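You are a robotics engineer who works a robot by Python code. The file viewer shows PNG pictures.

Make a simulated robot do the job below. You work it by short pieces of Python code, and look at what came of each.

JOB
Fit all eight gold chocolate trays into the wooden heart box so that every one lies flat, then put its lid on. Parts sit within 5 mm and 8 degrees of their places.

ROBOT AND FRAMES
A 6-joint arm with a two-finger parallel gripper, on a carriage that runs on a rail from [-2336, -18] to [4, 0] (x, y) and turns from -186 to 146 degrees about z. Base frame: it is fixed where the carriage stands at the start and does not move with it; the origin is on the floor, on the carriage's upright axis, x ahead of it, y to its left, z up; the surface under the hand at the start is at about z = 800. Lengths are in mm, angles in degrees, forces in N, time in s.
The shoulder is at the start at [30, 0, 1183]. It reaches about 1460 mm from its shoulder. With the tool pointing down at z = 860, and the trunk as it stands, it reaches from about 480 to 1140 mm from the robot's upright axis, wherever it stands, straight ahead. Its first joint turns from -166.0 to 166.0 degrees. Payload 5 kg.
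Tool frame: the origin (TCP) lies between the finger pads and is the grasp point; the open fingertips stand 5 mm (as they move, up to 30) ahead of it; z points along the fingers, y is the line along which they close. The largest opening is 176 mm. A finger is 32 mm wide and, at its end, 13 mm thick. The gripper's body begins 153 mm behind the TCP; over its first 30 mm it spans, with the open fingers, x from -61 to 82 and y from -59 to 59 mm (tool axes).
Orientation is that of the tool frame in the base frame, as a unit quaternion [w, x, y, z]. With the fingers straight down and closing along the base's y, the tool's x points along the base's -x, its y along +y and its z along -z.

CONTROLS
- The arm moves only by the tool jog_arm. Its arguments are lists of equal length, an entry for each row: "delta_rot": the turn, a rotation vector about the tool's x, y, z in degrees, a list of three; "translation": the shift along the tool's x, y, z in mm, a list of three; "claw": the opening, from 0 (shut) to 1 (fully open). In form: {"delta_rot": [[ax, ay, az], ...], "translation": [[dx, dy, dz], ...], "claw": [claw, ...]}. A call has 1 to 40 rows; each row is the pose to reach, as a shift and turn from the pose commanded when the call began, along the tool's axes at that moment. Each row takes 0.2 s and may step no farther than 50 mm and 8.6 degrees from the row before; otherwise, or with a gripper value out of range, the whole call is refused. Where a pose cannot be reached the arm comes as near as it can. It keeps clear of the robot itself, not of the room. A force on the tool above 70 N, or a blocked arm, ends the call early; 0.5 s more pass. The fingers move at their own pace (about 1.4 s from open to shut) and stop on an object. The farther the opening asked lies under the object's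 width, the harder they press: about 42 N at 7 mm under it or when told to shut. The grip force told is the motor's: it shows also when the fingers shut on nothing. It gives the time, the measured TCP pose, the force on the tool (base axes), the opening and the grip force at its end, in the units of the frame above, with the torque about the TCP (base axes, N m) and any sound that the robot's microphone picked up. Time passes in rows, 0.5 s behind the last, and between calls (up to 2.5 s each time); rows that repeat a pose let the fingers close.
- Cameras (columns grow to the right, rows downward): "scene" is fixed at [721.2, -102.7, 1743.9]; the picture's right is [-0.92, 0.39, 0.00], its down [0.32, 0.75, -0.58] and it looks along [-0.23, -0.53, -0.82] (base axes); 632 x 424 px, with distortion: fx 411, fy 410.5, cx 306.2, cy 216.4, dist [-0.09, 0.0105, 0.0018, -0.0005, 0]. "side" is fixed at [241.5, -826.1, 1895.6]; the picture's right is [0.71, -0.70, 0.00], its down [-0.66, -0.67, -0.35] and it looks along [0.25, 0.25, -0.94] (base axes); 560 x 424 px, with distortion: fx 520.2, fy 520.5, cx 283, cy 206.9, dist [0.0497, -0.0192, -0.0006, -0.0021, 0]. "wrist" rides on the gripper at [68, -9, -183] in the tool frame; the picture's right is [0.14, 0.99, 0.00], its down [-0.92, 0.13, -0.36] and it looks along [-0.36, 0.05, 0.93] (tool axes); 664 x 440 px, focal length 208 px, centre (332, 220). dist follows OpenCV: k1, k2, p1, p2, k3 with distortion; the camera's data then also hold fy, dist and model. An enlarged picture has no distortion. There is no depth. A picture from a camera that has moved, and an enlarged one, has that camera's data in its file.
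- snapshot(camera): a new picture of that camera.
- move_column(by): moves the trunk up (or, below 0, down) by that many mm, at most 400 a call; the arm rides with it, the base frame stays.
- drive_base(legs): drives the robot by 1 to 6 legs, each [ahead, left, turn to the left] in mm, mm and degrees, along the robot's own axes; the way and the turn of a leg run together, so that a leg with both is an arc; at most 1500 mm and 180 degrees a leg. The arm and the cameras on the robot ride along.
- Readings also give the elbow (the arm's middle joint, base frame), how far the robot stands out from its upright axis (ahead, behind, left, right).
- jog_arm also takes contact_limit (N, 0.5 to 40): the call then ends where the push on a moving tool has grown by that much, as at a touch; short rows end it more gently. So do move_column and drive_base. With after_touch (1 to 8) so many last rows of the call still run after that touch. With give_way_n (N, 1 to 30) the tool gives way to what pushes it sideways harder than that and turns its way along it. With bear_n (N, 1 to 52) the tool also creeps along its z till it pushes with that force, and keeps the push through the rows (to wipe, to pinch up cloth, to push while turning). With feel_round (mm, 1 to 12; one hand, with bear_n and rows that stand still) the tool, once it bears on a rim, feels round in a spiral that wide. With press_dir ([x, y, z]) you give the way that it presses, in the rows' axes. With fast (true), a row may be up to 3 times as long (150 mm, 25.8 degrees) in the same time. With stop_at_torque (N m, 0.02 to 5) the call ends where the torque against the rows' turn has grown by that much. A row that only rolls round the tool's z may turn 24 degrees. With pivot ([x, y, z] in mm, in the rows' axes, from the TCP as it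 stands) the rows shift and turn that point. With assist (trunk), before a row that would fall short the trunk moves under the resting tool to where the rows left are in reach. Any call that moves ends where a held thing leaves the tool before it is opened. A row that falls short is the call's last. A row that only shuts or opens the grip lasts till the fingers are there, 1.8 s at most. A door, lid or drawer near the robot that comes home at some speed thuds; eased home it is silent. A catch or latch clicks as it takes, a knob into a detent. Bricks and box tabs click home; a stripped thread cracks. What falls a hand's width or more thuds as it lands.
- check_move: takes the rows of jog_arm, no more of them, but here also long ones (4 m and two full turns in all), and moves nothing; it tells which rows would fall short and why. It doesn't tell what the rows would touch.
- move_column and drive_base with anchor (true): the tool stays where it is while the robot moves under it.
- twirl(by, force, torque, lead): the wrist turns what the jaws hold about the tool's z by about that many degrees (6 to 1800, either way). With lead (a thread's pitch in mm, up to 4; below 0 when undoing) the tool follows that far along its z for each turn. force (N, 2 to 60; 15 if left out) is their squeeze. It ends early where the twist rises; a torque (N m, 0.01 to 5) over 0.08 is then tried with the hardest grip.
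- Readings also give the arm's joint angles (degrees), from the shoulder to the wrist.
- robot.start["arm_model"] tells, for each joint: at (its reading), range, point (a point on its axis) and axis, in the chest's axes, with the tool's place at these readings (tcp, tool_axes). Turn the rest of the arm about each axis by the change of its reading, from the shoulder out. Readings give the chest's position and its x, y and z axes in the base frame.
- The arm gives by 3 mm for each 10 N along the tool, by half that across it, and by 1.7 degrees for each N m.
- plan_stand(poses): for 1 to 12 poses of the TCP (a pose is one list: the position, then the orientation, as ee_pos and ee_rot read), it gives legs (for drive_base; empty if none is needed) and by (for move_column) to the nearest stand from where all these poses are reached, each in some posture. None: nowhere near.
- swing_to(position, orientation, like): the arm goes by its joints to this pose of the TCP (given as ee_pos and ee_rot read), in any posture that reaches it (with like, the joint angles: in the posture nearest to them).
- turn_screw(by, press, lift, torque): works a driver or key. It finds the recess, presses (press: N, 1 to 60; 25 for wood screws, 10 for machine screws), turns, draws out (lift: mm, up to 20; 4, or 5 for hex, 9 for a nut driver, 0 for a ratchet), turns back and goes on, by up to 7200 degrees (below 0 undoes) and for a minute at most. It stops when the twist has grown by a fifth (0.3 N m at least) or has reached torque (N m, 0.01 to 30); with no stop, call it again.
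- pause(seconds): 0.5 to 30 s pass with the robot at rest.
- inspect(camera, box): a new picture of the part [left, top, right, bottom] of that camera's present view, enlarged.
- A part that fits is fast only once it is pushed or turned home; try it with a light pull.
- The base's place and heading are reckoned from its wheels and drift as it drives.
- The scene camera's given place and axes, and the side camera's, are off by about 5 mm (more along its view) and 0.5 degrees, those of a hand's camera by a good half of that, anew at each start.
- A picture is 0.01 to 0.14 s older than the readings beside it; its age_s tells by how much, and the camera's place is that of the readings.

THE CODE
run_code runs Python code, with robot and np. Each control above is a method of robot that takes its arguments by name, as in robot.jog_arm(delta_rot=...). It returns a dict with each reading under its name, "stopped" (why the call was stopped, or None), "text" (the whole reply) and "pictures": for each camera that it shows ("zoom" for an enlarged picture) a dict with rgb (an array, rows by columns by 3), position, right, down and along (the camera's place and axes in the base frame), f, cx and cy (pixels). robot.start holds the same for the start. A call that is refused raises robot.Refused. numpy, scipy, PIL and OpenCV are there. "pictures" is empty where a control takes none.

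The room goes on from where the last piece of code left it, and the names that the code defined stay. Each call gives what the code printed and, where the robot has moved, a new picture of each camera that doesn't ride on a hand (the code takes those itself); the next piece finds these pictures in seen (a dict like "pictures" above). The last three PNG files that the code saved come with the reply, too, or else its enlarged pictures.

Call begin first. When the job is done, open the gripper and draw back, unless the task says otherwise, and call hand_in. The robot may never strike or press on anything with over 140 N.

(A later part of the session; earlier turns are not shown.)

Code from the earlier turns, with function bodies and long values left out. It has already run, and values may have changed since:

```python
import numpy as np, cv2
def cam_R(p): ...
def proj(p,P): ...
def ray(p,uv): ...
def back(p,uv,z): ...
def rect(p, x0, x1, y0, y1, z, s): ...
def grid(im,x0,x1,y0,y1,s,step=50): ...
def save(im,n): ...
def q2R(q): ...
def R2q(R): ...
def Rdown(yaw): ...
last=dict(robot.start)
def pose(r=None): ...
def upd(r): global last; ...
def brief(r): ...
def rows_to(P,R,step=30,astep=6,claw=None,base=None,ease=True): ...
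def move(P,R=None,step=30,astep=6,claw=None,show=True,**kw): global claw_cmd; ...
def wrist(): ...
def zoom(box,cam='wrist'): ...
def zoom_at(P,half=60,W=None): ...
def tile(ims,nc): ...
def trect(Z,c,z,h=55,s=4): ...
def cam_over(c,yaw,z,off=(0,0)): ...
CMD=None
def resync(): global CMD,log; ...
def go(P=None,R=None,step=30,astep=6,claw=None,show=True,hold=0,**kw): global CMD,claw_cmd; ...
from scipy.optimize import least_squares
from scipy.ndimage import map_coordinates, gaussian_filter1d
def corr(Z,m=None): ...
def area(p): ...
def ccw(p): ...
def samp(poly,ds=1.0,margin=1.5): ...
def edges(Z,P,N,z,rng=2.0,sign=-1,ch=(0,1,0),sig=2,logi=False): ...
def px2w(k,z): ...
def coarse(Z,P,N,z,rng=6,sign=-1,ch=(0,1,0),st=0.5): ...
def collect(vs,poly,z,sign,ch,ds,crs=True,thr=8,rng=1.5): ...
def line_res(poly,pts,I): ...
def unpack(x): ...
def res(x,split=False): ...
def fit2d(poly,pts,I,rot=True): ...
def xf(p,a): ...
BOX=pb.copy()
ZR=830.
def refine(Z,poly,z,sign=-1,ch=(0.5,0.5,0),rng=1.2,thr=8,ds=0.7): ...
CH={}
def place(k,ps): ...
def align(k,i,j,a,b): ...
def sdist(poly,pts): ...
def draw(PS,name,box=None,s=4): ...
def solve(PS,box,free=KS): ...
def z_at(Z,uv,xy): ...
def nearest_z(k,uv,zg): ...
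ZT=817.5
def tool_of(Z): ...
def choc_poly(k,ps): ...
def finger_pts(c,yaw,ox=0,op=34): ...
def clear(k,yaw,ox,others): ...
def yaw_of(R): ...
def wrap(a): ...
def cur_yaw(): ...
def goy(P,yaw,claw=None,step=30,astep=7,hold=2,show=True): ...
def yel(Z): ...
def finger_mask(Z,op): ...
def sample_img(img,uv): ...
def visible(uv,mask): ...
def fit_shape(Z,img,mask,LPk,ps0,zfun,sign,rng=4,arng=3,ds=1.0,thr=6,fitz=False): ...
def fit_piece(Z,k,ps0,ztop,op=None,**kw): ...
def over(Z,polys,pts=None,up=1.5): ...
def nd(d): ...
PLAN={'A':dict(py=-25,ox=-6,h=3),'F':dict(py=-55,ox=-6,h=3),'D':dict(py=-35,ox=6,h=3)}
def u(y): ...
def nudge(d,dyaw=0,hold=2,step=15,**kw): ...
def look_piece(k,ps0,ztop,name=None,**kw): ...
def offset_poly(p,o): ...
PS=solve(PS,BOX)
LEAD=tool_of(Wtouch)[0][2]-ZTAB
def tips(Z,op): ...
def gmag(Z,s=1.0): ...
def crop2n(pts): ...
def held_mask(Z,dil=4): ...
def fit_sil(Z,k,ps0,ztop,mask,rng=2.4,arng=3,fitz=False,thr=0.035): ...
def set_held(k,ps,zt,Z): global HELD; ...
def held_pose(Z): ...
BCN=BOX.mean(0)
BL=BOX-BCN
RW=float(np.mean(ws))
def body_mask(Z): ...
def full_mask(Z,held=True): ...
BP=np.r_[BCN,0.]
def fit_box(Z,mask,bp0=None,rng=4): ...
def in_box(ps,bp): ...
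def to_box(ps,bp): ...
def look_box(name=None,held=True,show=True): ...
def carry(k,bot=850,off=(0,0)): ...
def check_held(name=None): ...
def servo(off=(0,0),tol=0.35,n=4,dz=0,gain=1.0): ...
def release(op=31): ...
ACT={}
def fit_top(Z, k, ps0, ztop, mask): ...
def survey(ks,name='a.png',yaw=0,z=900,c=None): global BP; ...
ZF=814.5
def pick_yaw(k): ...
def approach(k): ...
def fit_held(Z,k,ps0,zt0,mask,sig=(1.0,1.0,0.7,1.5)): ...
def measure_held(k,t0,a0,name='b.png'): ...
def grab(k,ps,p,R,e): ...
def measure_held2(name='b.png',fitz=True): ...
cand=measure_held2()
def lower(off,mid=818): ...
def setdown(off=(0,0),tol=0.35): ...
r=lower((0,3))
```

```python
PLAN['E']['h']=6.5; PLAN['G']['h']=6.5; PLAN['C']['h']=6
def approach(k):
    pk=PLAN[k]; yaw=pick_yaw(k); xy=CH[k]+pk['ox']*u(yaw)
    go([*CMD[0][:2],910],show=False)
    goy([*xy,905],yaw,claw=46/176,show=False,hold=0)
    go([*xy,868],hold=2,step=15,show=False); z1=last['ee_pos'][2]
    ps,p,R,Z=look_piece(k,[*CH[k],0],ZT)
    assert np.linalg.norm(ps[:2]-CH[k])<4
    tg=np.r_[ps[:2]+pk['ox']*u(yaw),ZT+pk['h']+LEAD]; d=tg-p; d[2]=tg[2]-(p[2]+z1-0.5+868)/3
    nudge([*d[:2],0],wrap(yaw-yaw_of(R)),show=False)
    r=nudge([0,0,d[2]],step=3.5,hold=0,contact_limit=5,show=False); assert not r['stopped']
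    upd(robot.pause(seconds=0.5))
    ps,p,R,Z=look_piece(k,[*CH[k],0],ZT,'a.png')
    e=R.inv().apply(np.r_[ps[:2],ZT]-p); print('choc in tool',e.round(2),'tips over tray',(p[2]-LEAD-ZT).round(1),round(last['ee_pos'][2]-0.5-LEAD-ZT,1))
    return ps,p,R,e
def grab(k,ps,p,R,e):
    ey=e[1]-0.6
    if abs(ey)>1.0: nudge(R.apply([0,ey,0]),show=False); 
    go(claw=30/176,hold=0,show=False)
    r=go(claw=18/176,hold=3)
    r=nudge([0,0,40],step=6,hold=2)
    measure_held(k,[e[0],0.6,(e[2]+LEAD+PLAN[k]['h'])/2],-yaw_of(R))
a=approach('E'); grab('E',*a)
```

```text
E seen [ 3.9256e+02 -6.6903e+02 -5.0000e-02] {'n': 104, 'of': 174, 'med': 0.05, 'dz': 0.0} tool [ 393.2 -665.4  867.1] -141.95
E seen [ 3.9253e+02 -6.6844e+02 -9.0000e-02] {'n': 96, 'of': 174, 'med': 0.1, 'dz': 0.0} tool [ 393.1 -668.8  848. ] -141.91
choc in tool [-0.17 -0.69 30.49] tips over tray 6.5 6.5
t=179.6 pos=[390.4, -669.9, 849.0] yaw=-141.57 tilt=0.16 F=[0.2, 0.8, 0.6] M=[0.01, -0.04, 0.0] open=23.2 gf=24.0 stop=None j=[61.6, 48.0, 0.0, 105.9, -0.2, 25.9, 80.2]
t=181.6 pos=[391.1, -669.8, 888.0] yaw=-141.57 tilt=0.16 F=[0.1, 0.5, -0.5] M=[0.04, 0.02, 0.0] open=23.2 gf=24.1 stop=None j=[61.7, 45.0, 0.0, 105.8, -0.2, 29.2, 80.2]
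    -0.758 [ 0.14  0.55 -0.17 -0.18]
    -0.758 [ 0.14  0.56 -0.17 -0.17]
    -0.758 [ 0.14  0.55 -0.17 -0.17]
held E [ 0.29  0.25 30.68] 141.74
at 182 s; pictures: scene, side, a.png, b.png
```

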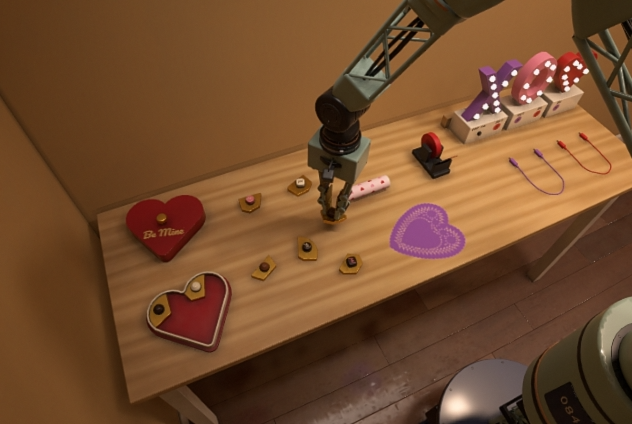

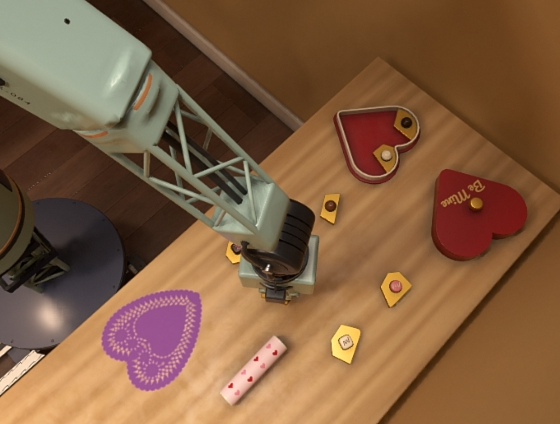

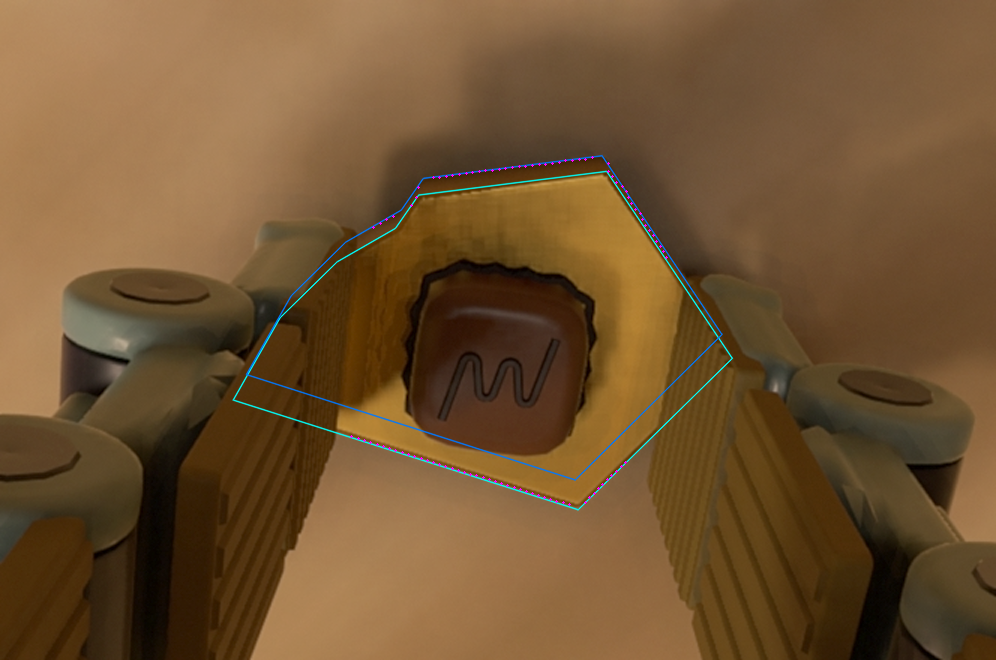

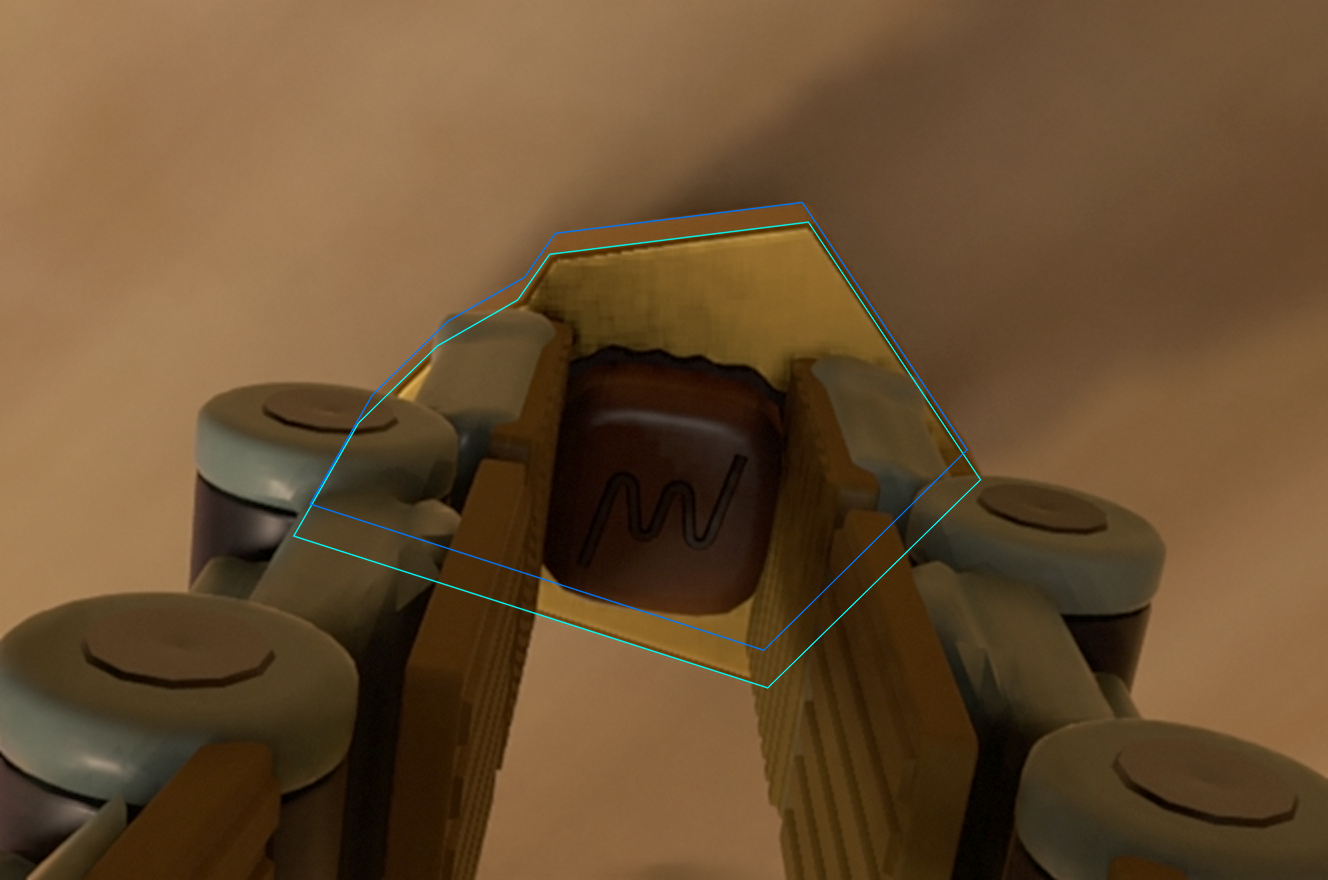

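```python
def gaps(k,ps):
    pl=place(k,ps); pts=samp(pl,1,0)[0]; g={'wall':min((-sdist(BOX,pts)).min(),sdist(pl,BOX).min())}
    for j in ACT:
        if j!=k: q=place(j,ACT[j]); g[j]=min(sdist(q,pts).min(),sdist(pl,q).min())
    return g
def best_off(k,rad=4):
    best=(-9,None)
    for dx in np.arange(-rad,rad+.01,.5):
        for dy in np.arange(-rad,rad+.01,.5):
            if dx*dx+dy*dy<=rad*rad:
                s=min(gaps(k,PS[k]+[dx,dy,0]).values())-0.01*np.hypot(dx,dy)
                if s>best[0]: best=(s,np.array([dx,dy]))
    print('offset',best[1],{a:round(b,1) for a,b in gaps(k,PS[k]+np.r_[best[1],0]).items() if b<6},'nominal',{a:round(b,1) for a,b in gaps(k,PS[k]).items() if b<6})
    return best[1]
def lower(off,mid=817,tol=0.8):
    o=look_box()
    e=o['err']+np.r_[off,0]; nudge([*e[:2],834-o['bot']],e[2],show=False,step=6)
    o=servo(off,tol=tol)
    r=nudge([0,0,mid-o['bot']],step=2.5,hold=0,contact_limit=3.5)
    upd(robot.pause(seconds=0.5))
    return r
def setdown(off=(0,0),tol=0.45):
    o=servo(off,tol=0.7,n=2)
    r=nudge([0,0,-7],step=1,hold=0,contact_limit=3.5)
    r=upd(robot.pause(seconds=0.6))
    o=servo(off,tol=tol,n=3,gain=0.8)
    o=look_box('a.png',show=False); Zh=check_held('b.png'); print(brief(last))
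    return o
off=best_off('E',5)
carry('E',848,off)
r=lower(off)
if not r['stopped']: o=setdown((0.1,-0.2))
```

```text
offset [-1.   4.5] {'wall': np.float64(3.7), 'A': np.float64(2.9), 'F': np.float64(2.8)} nominal {'wall': np.float64(0.5), 'A': np.float64(1.9), 'F': np.float64(1.7)}
t=188.5 pos=[835.6, -589.1, 888.8] yaw=10.44 tilt=0.26 F=[0.1, 0.1, -0.4] M=[0.01, -0.04, -0.04] open=23.2 gf=24.1 stop=None j=[36.1, 61.0, 0.0, 64.6, -0.3, 54.4, -46.3]
box [ 1.85 -1.04  0.33] dz 0.7 {'n': 419, 'med': 0.2} | to go [ 0.98 -5.37  0.48] bottom z 846.7
box [ 1.71 -0.73  0.17] dz -0.4 {'n': 410, 'med': 0.19} | to go [-0.17 -4.86 -0.05] bottom z 834.9
   F [-0.2, -1.1, -0.3]
box [-0.03 -1.18  0.29] dz 0.4 {'n': 406, 'med': 0.11} | to go [ 1.2  -4.23 -0.04] bottom z 834.6
t=192.3 pos=[834.5, -590.0, 860.9] yaw=10.91 tilt=0.16 F=[-0.8, 0.0, -1.3] M=[-0.02, -0.02, -0.05] open=23.2 gf=24.3 stop=None j=[36.2, 62.6, 0.0, 64.6, -0.3, 52.9, -46.9]
box [ 1.7  -0.15  0.26] dz -0.5 {'n': 397, 'med': 0.1} | to go [ 1.71 -4.41 -0.07] bottom z 818.4
   F [0.2, 0.1, 0.1]
box [ 0.9  -0.03  0.12] dz -0.0 {'n': 402, 'med': 0.1} | to go [-0.31  0.23 -0.12] bottom z 816.7
t=195.1 pos=[837.8, -595.7, 858.0] yaw=10.78 tilt=0.36 F=[-0.3, -0.4, 0.6] M=[0.02, 0.07, -0.02] open=23.2 gf=24.3 stop=stopped in row 5: the force on the tool changed by as much as was asked; the commanded pose now lies on the row's line, as far along as the tool got j=[36.4, 63.0, 0.0, 64.1, -0.1, 52.7, -47.3]
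box [ 0.69 -1.09  0.17] dz 1.3 {'n': 402, 'med': 0.1} | to go [-0.48  0.39 -0.11] bottom z 814.8
in-hand change [-0.54 -0.23  0.13] {'n': 121, 'of': 254, 'med': 0.1, 'dz': 0.0}
t=195.7 pos=[837.9, -595.7, 858.0] yaw=10.78 tilt=0.36 F=[-0.2, 0.1, 0.1] M=[0.0, 0.0, -0.03] open=23.2 gf=24.3 stop=None j=[36.4, 63.0, 0.0, 64.1, -0.1, 52.7, -47.3]
at 196 s; pictures: scene, side, a.png, b.png
```

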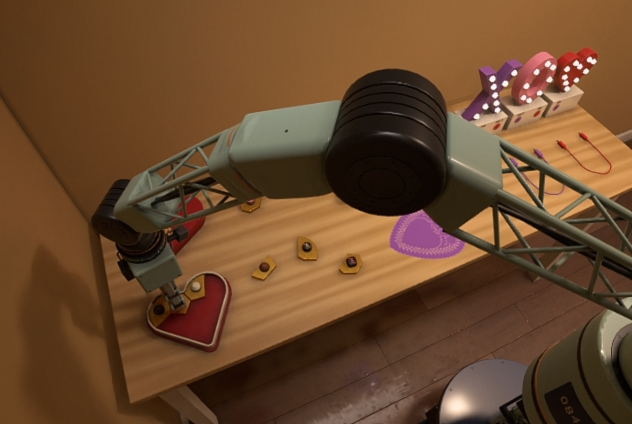

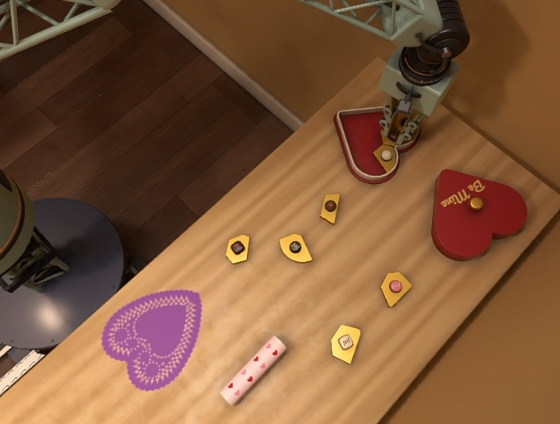

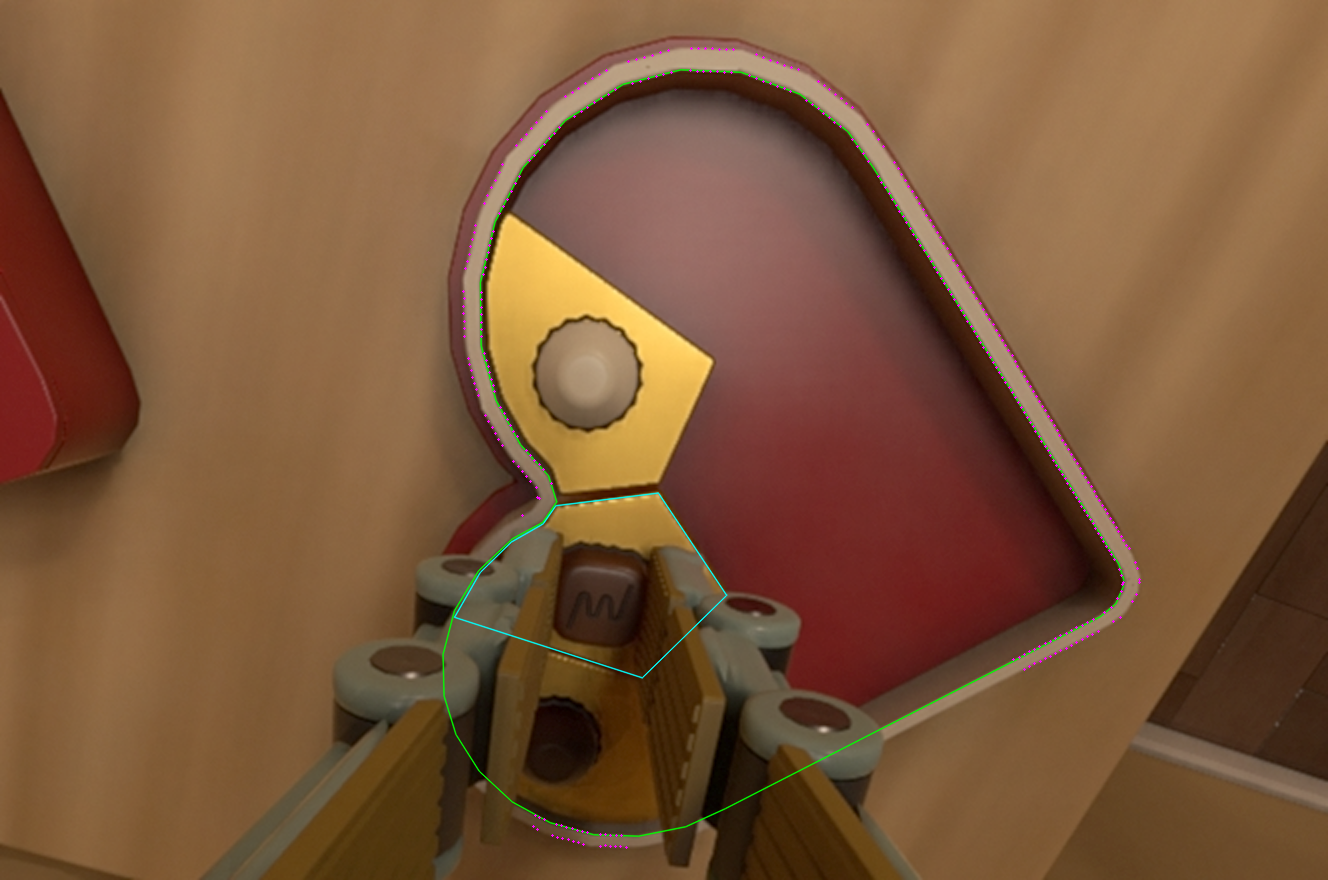

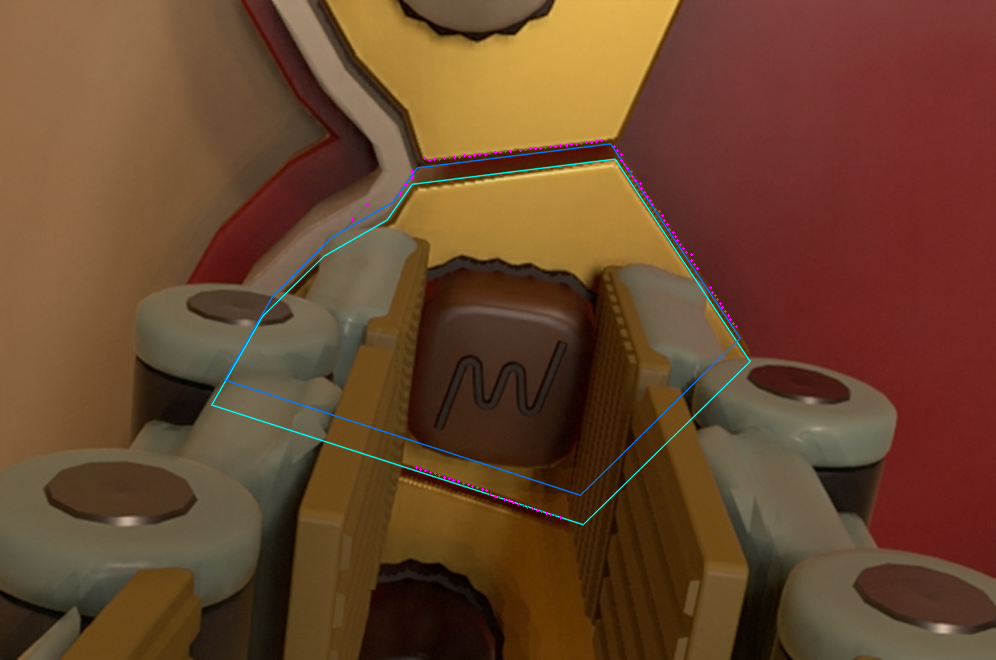

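```python
release()
o=survey('AFE','c.png',c=BCN+[10,-10],yaw=-60)
a=approach('C'); grab('C',*a)
```

```text
t=197.1 pos=[837.8, -595.7, 858.0] yaw=10.78 tilt=0.36 F=[-0.4, 0.1, 0.2] M=[0.04, -0.01, 0.04] open=31.1 gf=0.0 stop=None j=[36.4, 63.0, 0.0, 64.1, -0.1, 52.7, -47.3]
box [ 0.36 -0.06  0.21] dz 1.3 {'n': 617, 'med': 0.1}
A off [ 0.21 -0.66  0.1 ] {'n': 177, 'of': 177, 'med': 0.1, 'dz': 0.0} wall gap 0.32
F off [ 0.3  -0.31  0.08] {'n': 165, 'of': 165, 'med': 0.2, 'dz': 0.0} wall gap 0.15
E off [0.77 0.1  0.25] {'n': 170, 'of': 170, 'med': 0.01, 'dz': 0.0} wall gap 0.7
C seen [ 4.8623e+02 -6.1999e+02  2.4000e-01] {'n': 116, 'of': 183, 'med': 0.2, 'dz': 0.0} tool [ 488.  -621.4  868.5] -6.9
C seen [ 4.8800e+02 -6.2115e+02 -5.6000e-01] {'n': 91, 'of': 183, 'med': 0.2, 'dz': 0.0} tool [ 489.3 -621.3  848.9] -6.94
choc in tool [ 1.310e+00 -3.000e-02  3.143e+01] tips over tray 7.4 5.3
t=211.9 pos=[488.5, -620.3, 847.2] yaw=-6.88 tilt=0.11 F=[-0.8, 0.2, -0.2] M=[0.02, -0.01, -0.01] open=22.9 gf=24.2 stop=None j=[53.6, 48.6, 0.0, 104.3, 0.4, 27.3, -47.1]
t=213.9 pos=[487.9, -619.2, 886.6] yaw=-6.88 tilt=0.16 F=[0.4, 0.1, -0.1] M=[0.0, -0.02, -0.02] open=22.9 gf=24.2 stop=None j=[53.6, 45.7, 0.0, 104.1, 0.3, 30.4, -47.0]
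    -0.752 [-0.66  0.16  0.08  1.33]
    -0.749 [-0.45  0.38 -0.27 -0.33]
    -0.749 [-0.45  0.38 -0.27 -0.32]
held C [ 1.98  0.68 29.39] 7.01
at 214 s; pictures: scene, side, c.png, a.png, b.png
```

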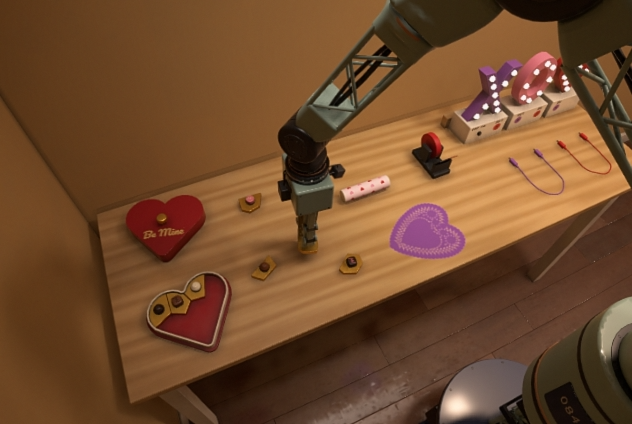

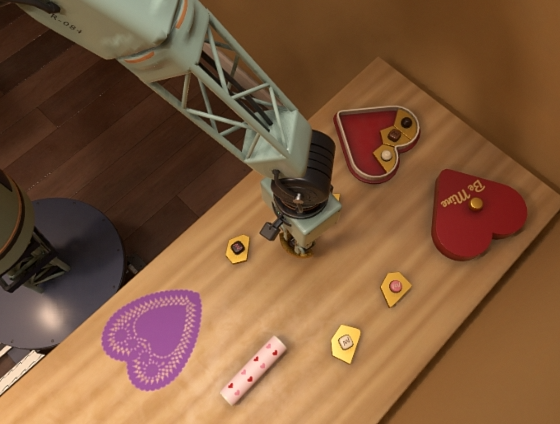

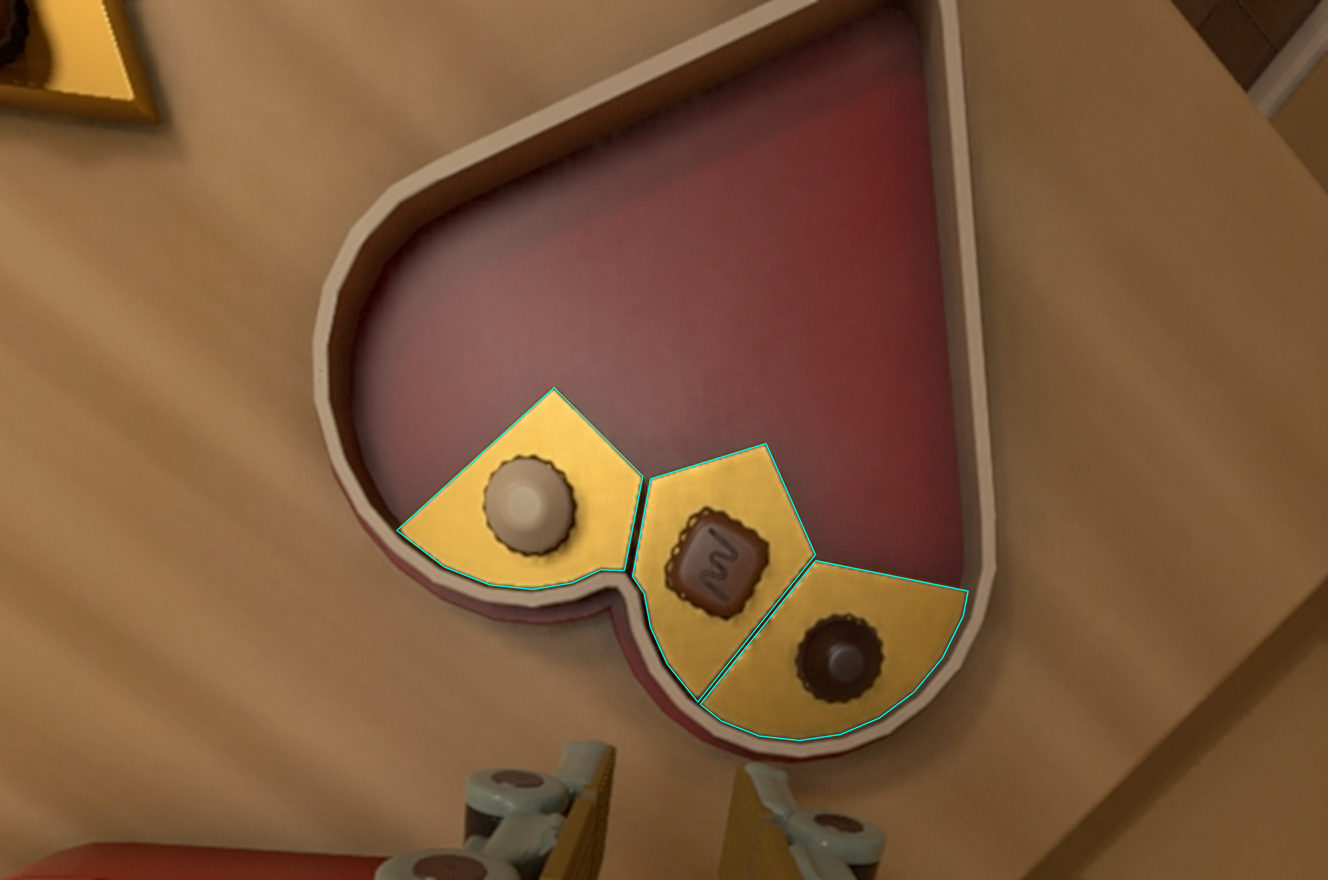

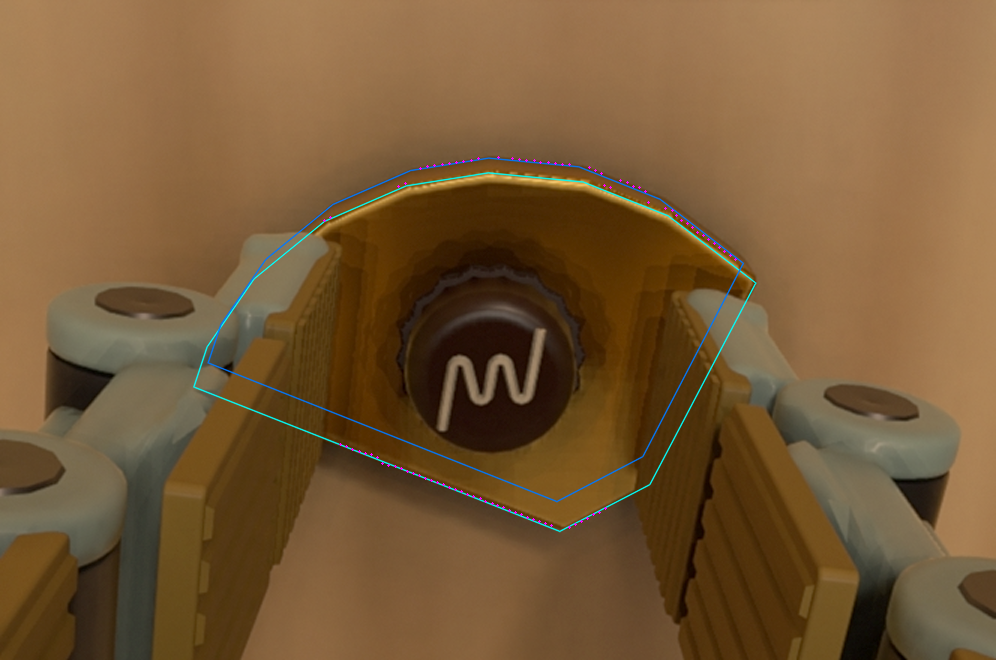

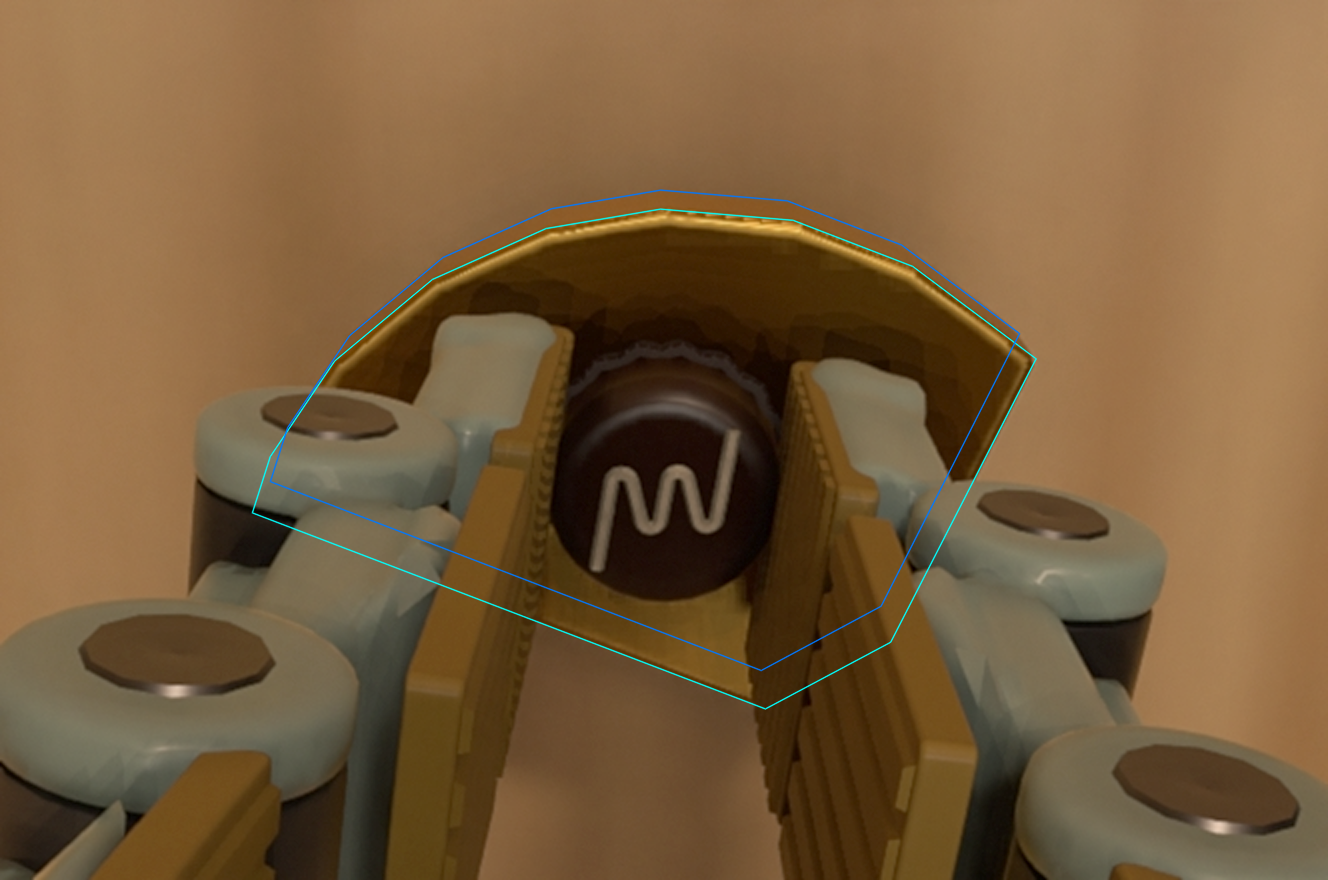

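```python
off=best_off('C',4)
carry('C',848,off)
r=lower(off,tol=0.6)
if not r['stopped']: o=setdown((-0.1,-0.2))
```

```text
offset [1.  0.5] {'wall': np.float64(1.4), 'F': np.float64(1.4)} nominal {'wall': np.float64(0.8), 'F': np.float64(2.2)}
t=217.6 pos=[745.4, -602.0, 890.4] yaw=0.00 tilt=0.16 F=[-0.6, 0.1, 0.5] M=[-0.05, -0.01, 0.01] open=22.9 gf=23.9 stop=None j=[40.1, 55.7, 0.0, 77.5, 0.0, 46.8, -40.1]
box [ 1.59  0.12 -0.5 ] dz 0.3 {'n': 170, 'med': 0.22} | to go [-0.84  0.67 -0.52] bottom z 846.9
box [-0.05 -1.1  -0.12] dz 2.0 {'n': 146, 'med': 0.15} | to go [-1.5  -2.13  0.31] bottom z 833.2
   F [-1.0, -0.1, -0.3]
box [ 0.55 -0.53  0.32] dz 2.3 {'n': 126, 'med': 0.11} | to go [-1.16 -1.38  0.7 ] bottom z 832.6
   F [0.8, 0.2, -1.1]
box [-1.4  -1.06  0.35] dz 1.6 {'n': 128, 'med': 0.1} | to go [-1.57 -0.2  -0.25] bottom z 833.1
   F [-0.4, 0.2, -0.3]
box [-1.22 -1.99  0.3 ] dz 1.7 {'n': 122, 'med': 0.1} | to go [-0.77 -0.53 -0.25] bottom z 833.0
t=222.5 pos=[745.0, -602.8, 873.3] yaw=0.57 tilt=0.11 F=[0.0, 0.2, 0.4] M=[0.02, 0.03, -0.05] open=22.9 gf=24.4 stop=stopped in row 3: the force on the tool changed by as much as was asked; the commanded pose now lies on the row's line, as far along as the tool got j=[40.2, 56.6, 0.0, 77.7, 0.2, 45.8, -40.8]
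at 223 s; pictures: scene, side, 406_zoom.png, 409_zoom.png, 412_zoom.png
```

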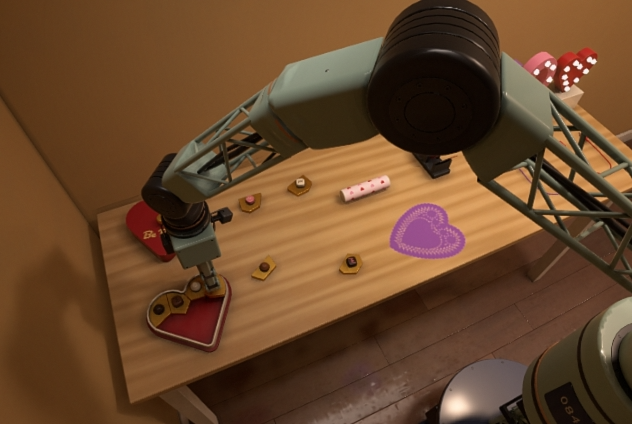

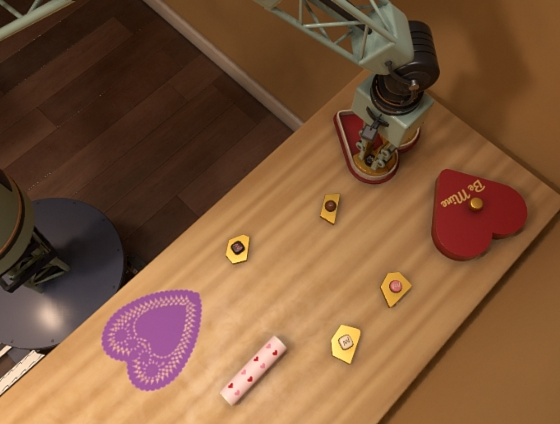

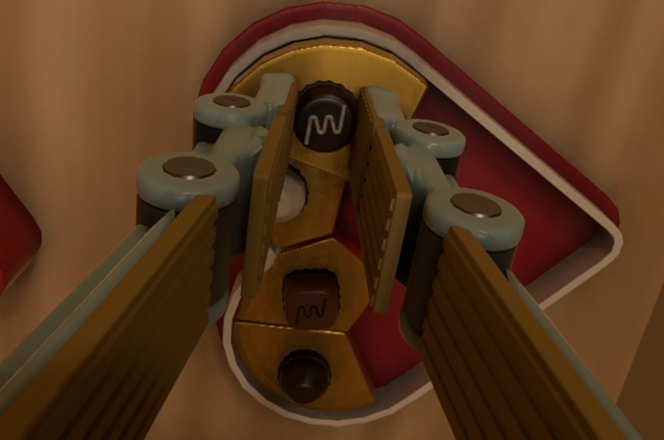

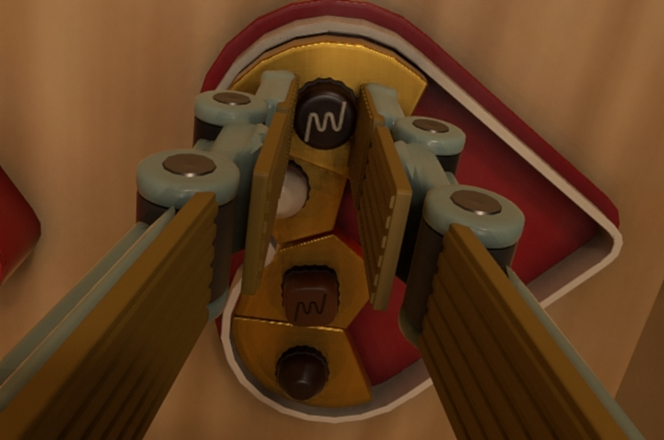

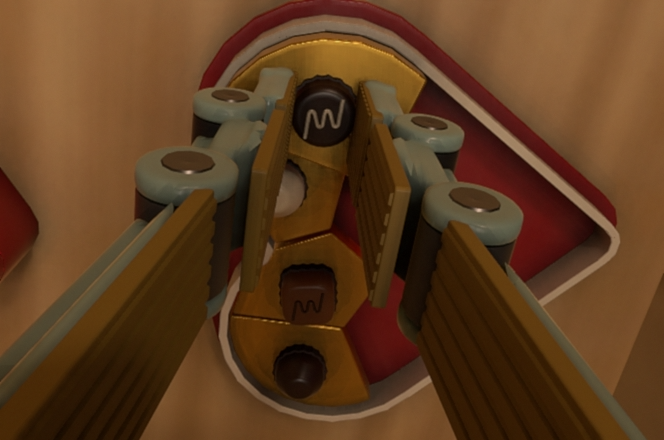

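```python
nudge([0,0,3])
FL=np.array([(-.0,0)])  # replaced below
Zt=zoom_at([*BCN,ZR],112)
save(cv2.resize(np.clip(255*(Zt['rgb']/255.)**0.7,0,255).astype(np.uint8),None,fx=2,fy=2,interpolation=cv2.INTER_CUBIC),'b.png')
o=look_box('a.png')
W=wrist(); ps,zt=held_pose(W); Zh=zoom_at([ps[0],ps[1],zt-4],50,W)
save(over(Zh,[(xf(BL,o['bp'][2])+o['bp'][:2],ZR+o['dz'],(0,255,0)),(place('C',ps),zt-11.5,(0,120,255))],None,2),'c.png')
```

```text
t=223.7 pos=[744.0, -603.1, 874.8] yaw=0.57 tilt=0.11 F=[0.9, 0.8, 0.7] M=[-0.02, -0.01, 0.0] open=22.9 gf=24.1 stop=None j=[40.2, 56.5, 0.0, 77.6, 0.1, 46.0, -40.7]
box [-1.22 -1.94  0.31] dz 1.7 {'n': 121, 'med': 0.11} | to go [-0.96 -0.49 -0.24] bottom z 832.6
at 224 s; pictures: scene, side, b.png, a.png, c.png
```

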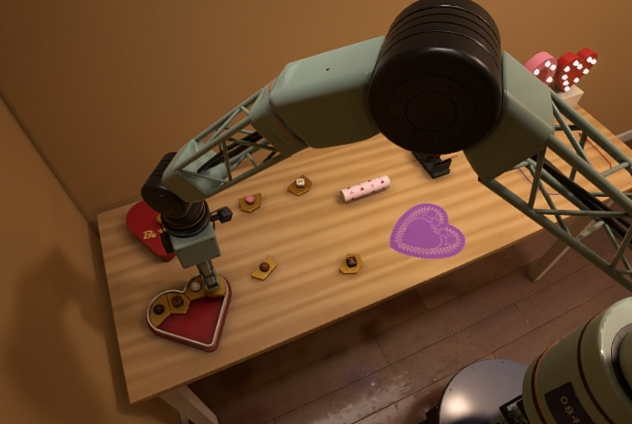

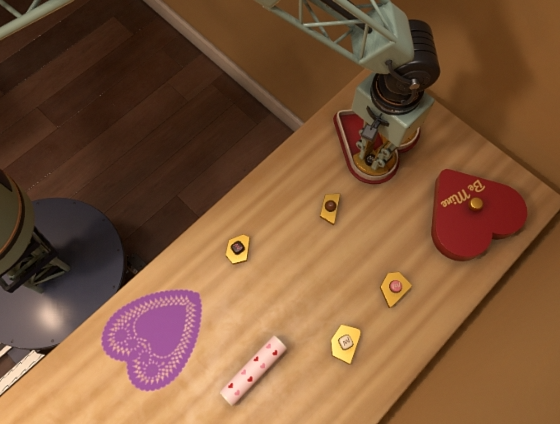

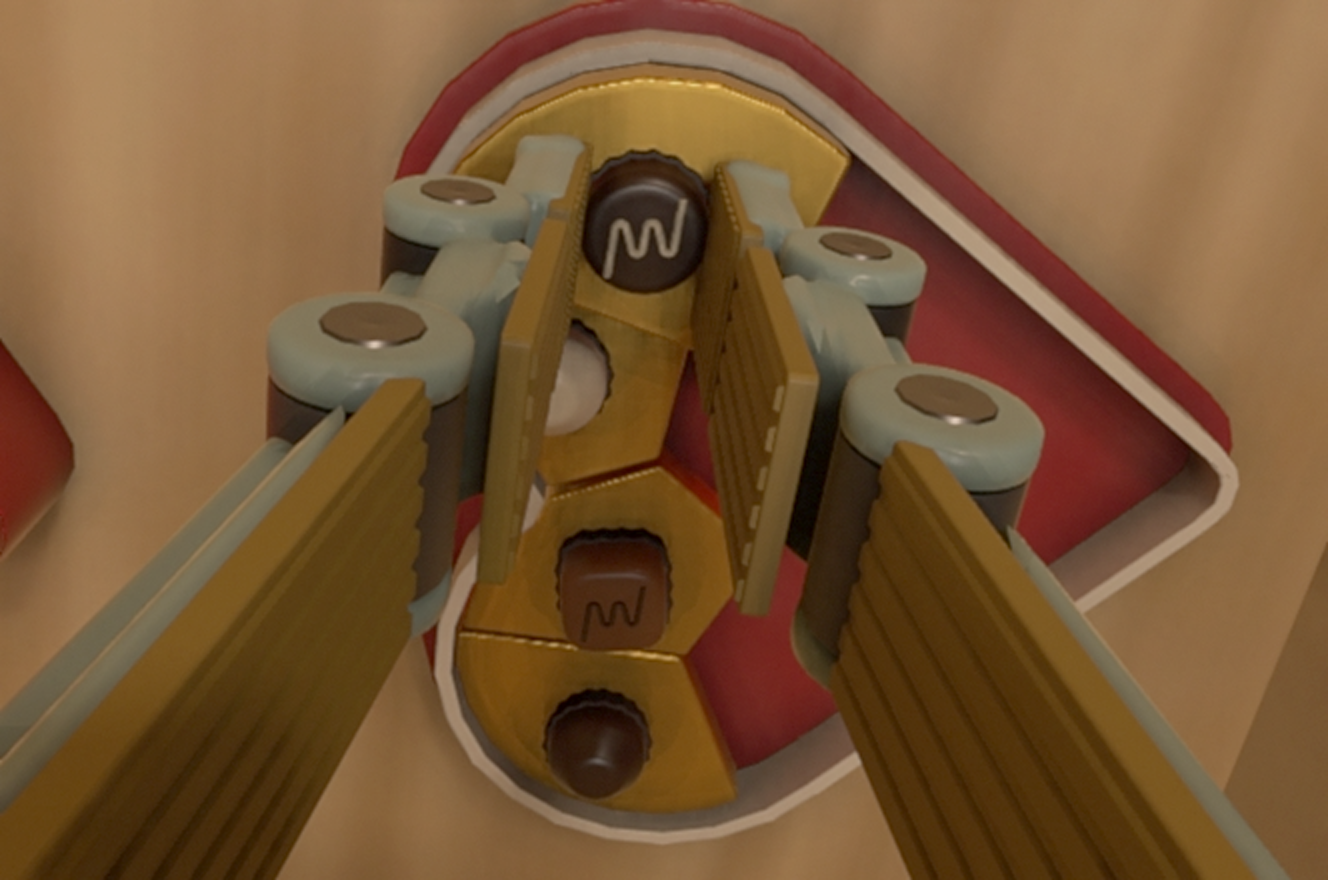

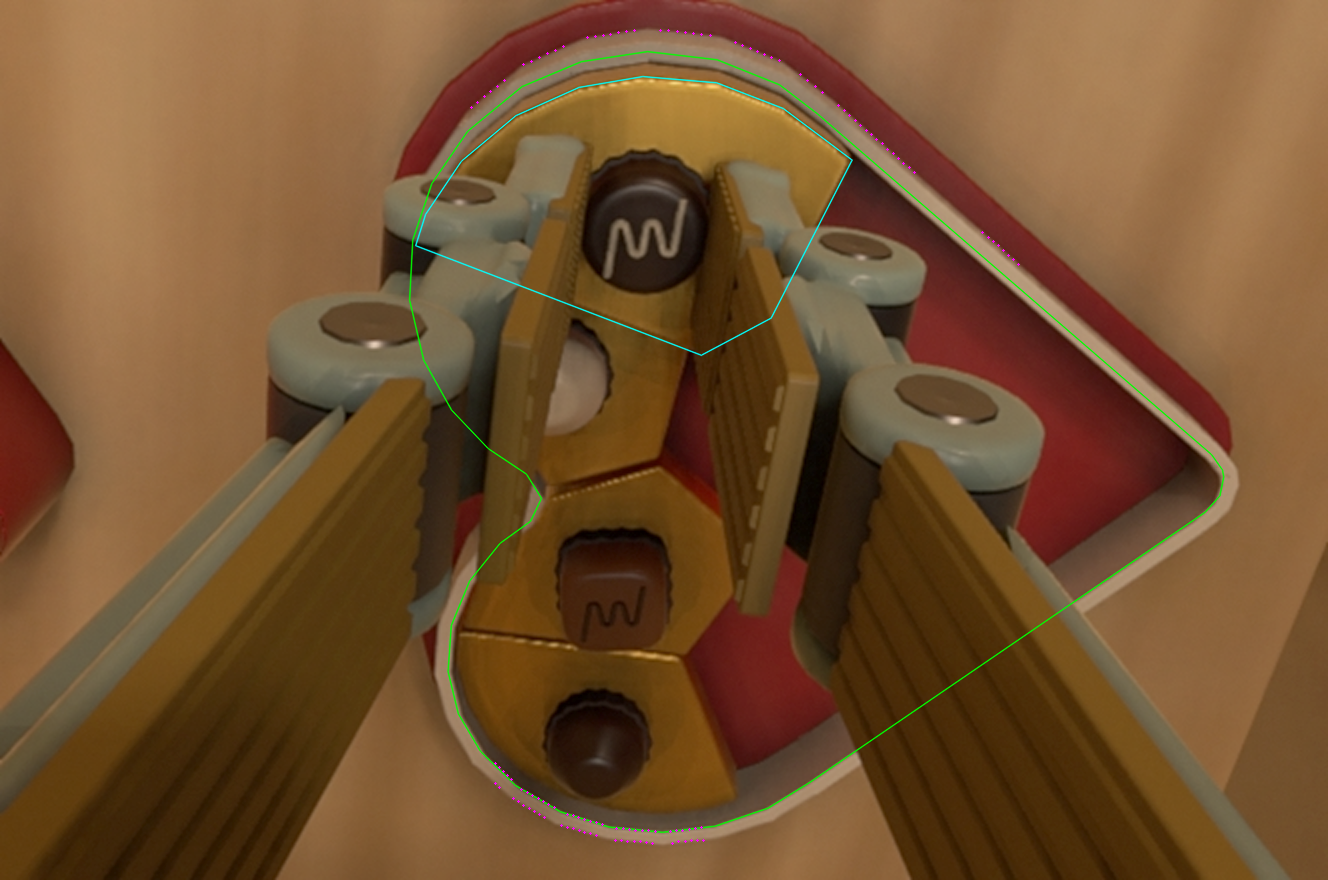

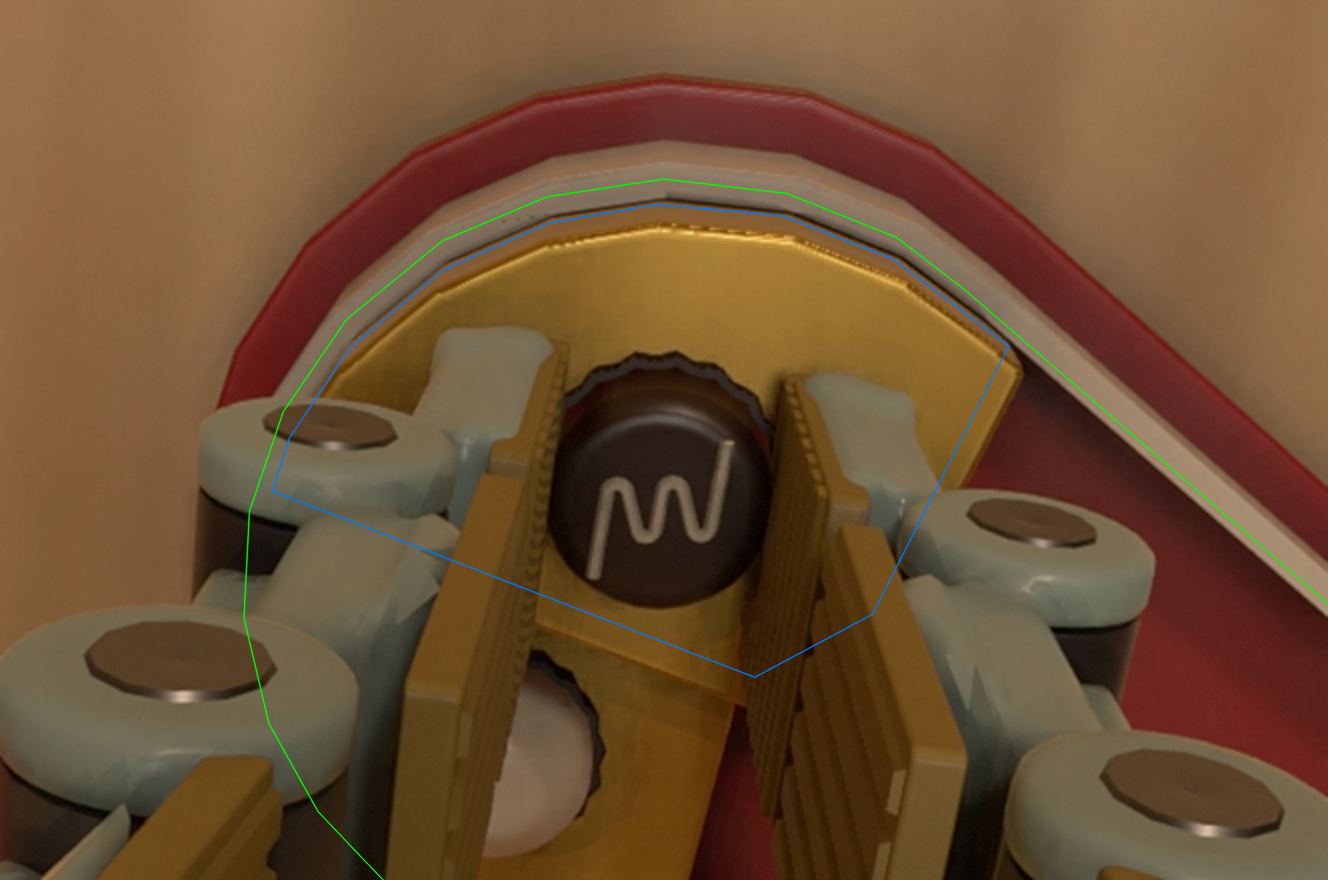

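```python
def t2n(pts): return ((np.array(pts,float)+.5)/2-.5-[Zt['cx'],Zt['cy']])/Zt['f']
FL=t2n([(515,137),(560,134),(588,145),(592,160),(575,290),(540,480),(505,583),(478,583),(445,610),(410,642),(250,880),(100,1110),(-450,1110),(0,722),(265,440),(266,340),(290,305),(380,285),(382,195),(410,175),(500,180)])
FR=t2n([(713,163),(745,160),(790,170),(800,228),(880,230),(925,262),(912,350),(930,362),(1000,372),(1045,420),(1025,510),(1030,545),(1290,880),(1500,1150),(1020,1150),(910,880),(830,690),(793,640),(800,560),(785,550),(768,615),(738,612),(708,410),(690,340),(700,270)])
def full_mask(Z,held=True):
    m=body_mask(Z)|(held_mask(Z,4) if held else finger_mask(Z,last['opening']))
    if held:
        ps,zt=held_pose(Z); pl=offset_poly(place(HELD['k'],ps),1.2)
        pts=np.vstack([np.c_[pl,np.full(len(pl),z)] for z in (zt,zt-12)])
        cv2.fillConvexPoly(m,cv2.convexHull(np.round(proj(corr(Z),pts)).astype(np.int32)),1)
    return m
def fit_box(Z,mask,bp0=None,rng=4):
    bp=np.array(BP if bp0 is None else bp0,float); Zc=corr(Z)
    img=np.log(cv2.GaussianBlur(Z['rgb'].astype(np.float32),(0,0),0.6)@np.array([0,.3,.7],np.float32)+15)*100
    P0,N0,I=samp(BL,1.5,2.0); best=(-1e9,bp)
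    P=xf(P0,bp[2])+bp[:2]; N=xf(N0,bp[2]); zc=np.full(len(P),ZR)
    far=((Zc['position'][:2]-P)*N).sum(1)<-3
    for dx in np.arange(-rng,rng+.01,.7):
        for dy in np.arange(-rng,rng+.01,.7):
            U=[proj(Zc,np.c_[P+[dx,dy]+N*o,zc]) for o in(-.7,.7,RW-.7,RW+.7)]; v=[sample_img(img,a) for a in U]
            sc=((np.clip(v[1]-v[0],-20,30)+far*np.clip(v[2]-v[3],-20,30))*visible(U[1],mask)).sum()
            if sc>best[0]: best=(sc,bp+[dx,dy,0])
    bp=best[1]; dz=0
    for it in range(3):
        P=xf(P0,bp[2])+bp[:2]; N=xf(N0,bp[2]); II=[];OO=[];UU=[]
        for o,sg in((0,1),(RW,-1)):
            t=np.arange(-1.2,1.21,.1)*(1.5 if it==0 else 1); Q=(P+N*o)[:,None]+t[None,:,None]*N[:,None]
            uv=proj(Zc,np.concatenate([Q,np.full(Q.shape[:2]+(1,),ZR+dz)],-1))
            g=sg*gaussian_filter1d(sample_img(img,uv),2,axis=1,order=1)*10; j=g.argmax(1); ar=np.arange(len(P)); uj=uv[ar,j]
            ok=(g[ar,j]>10)&(j>1)&(j<len(t)-2)&visible(uj,mask)&(far|(o==0))
            UU.append(uj[ok]); II.append(I[ok]); OO.append(np.full(ok.sum(),o))
        UU=np.vstack(UU); II=np.concatenate(II); OO=np.concatenate(OO); d=ray(Zc,UU); oc_=Zc['position']
        f=lambda x: line_res(xf(BL,x[2])+x[:2],oc_[:2]+d[:,:2]*((ZR+x[3]-oc_[2])/d[:,2])[:,None],II)-OO
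        s=least_squares(f,np.r_[bp,dz],loss='cauchy',f_scale=0.25); bp=s.x[:3]; dz=s.x[3]
    return bp,dz,dict(n=len(UU),med=round(float(np.median(np.abs(s.fun))),2),uv=UU)
def closeup(o,name='c.png'):
    W=wrist(); ps,zt=held_pose(W); Zh=zoom_at([ps[0],ps[1],zt-4],50,W); k=HELD['k']
    polys=[(xf(BL,o['bp'][2])+o['bp'][:2],ZR+o['dz'],(0,255,0)),(place(k,ps),zt-11.5,(0,120,255))]
    polys+=[(place(j,in_box(ACT[j],o['bp'])),ZF+11.5+o['dz'],(255,0,255)) for j in ACT if j!=k]
    save(over(Zh,polys,None,2),name)
BP=np.r_[BCN+[.5,-.3],.2]
o=look_box('a.png'); closeup(o); print({a:round(b,1) for a,b in gaps('C',o['ps']).items()})
```

```text
box [ 0.92 -1.26  0.14] dz -0.4 {'n': 278, 'med': 0.11} | to go [ 1.14  0.38 -0.4 ] bottom z 834.7
{'wall': np.float64(-0.2), 'A': np.float64(90.3), 'F': np.float64(3.0), 'E': np.float64(38.4)}
at 224 s; pictures: a.png, c.png
```

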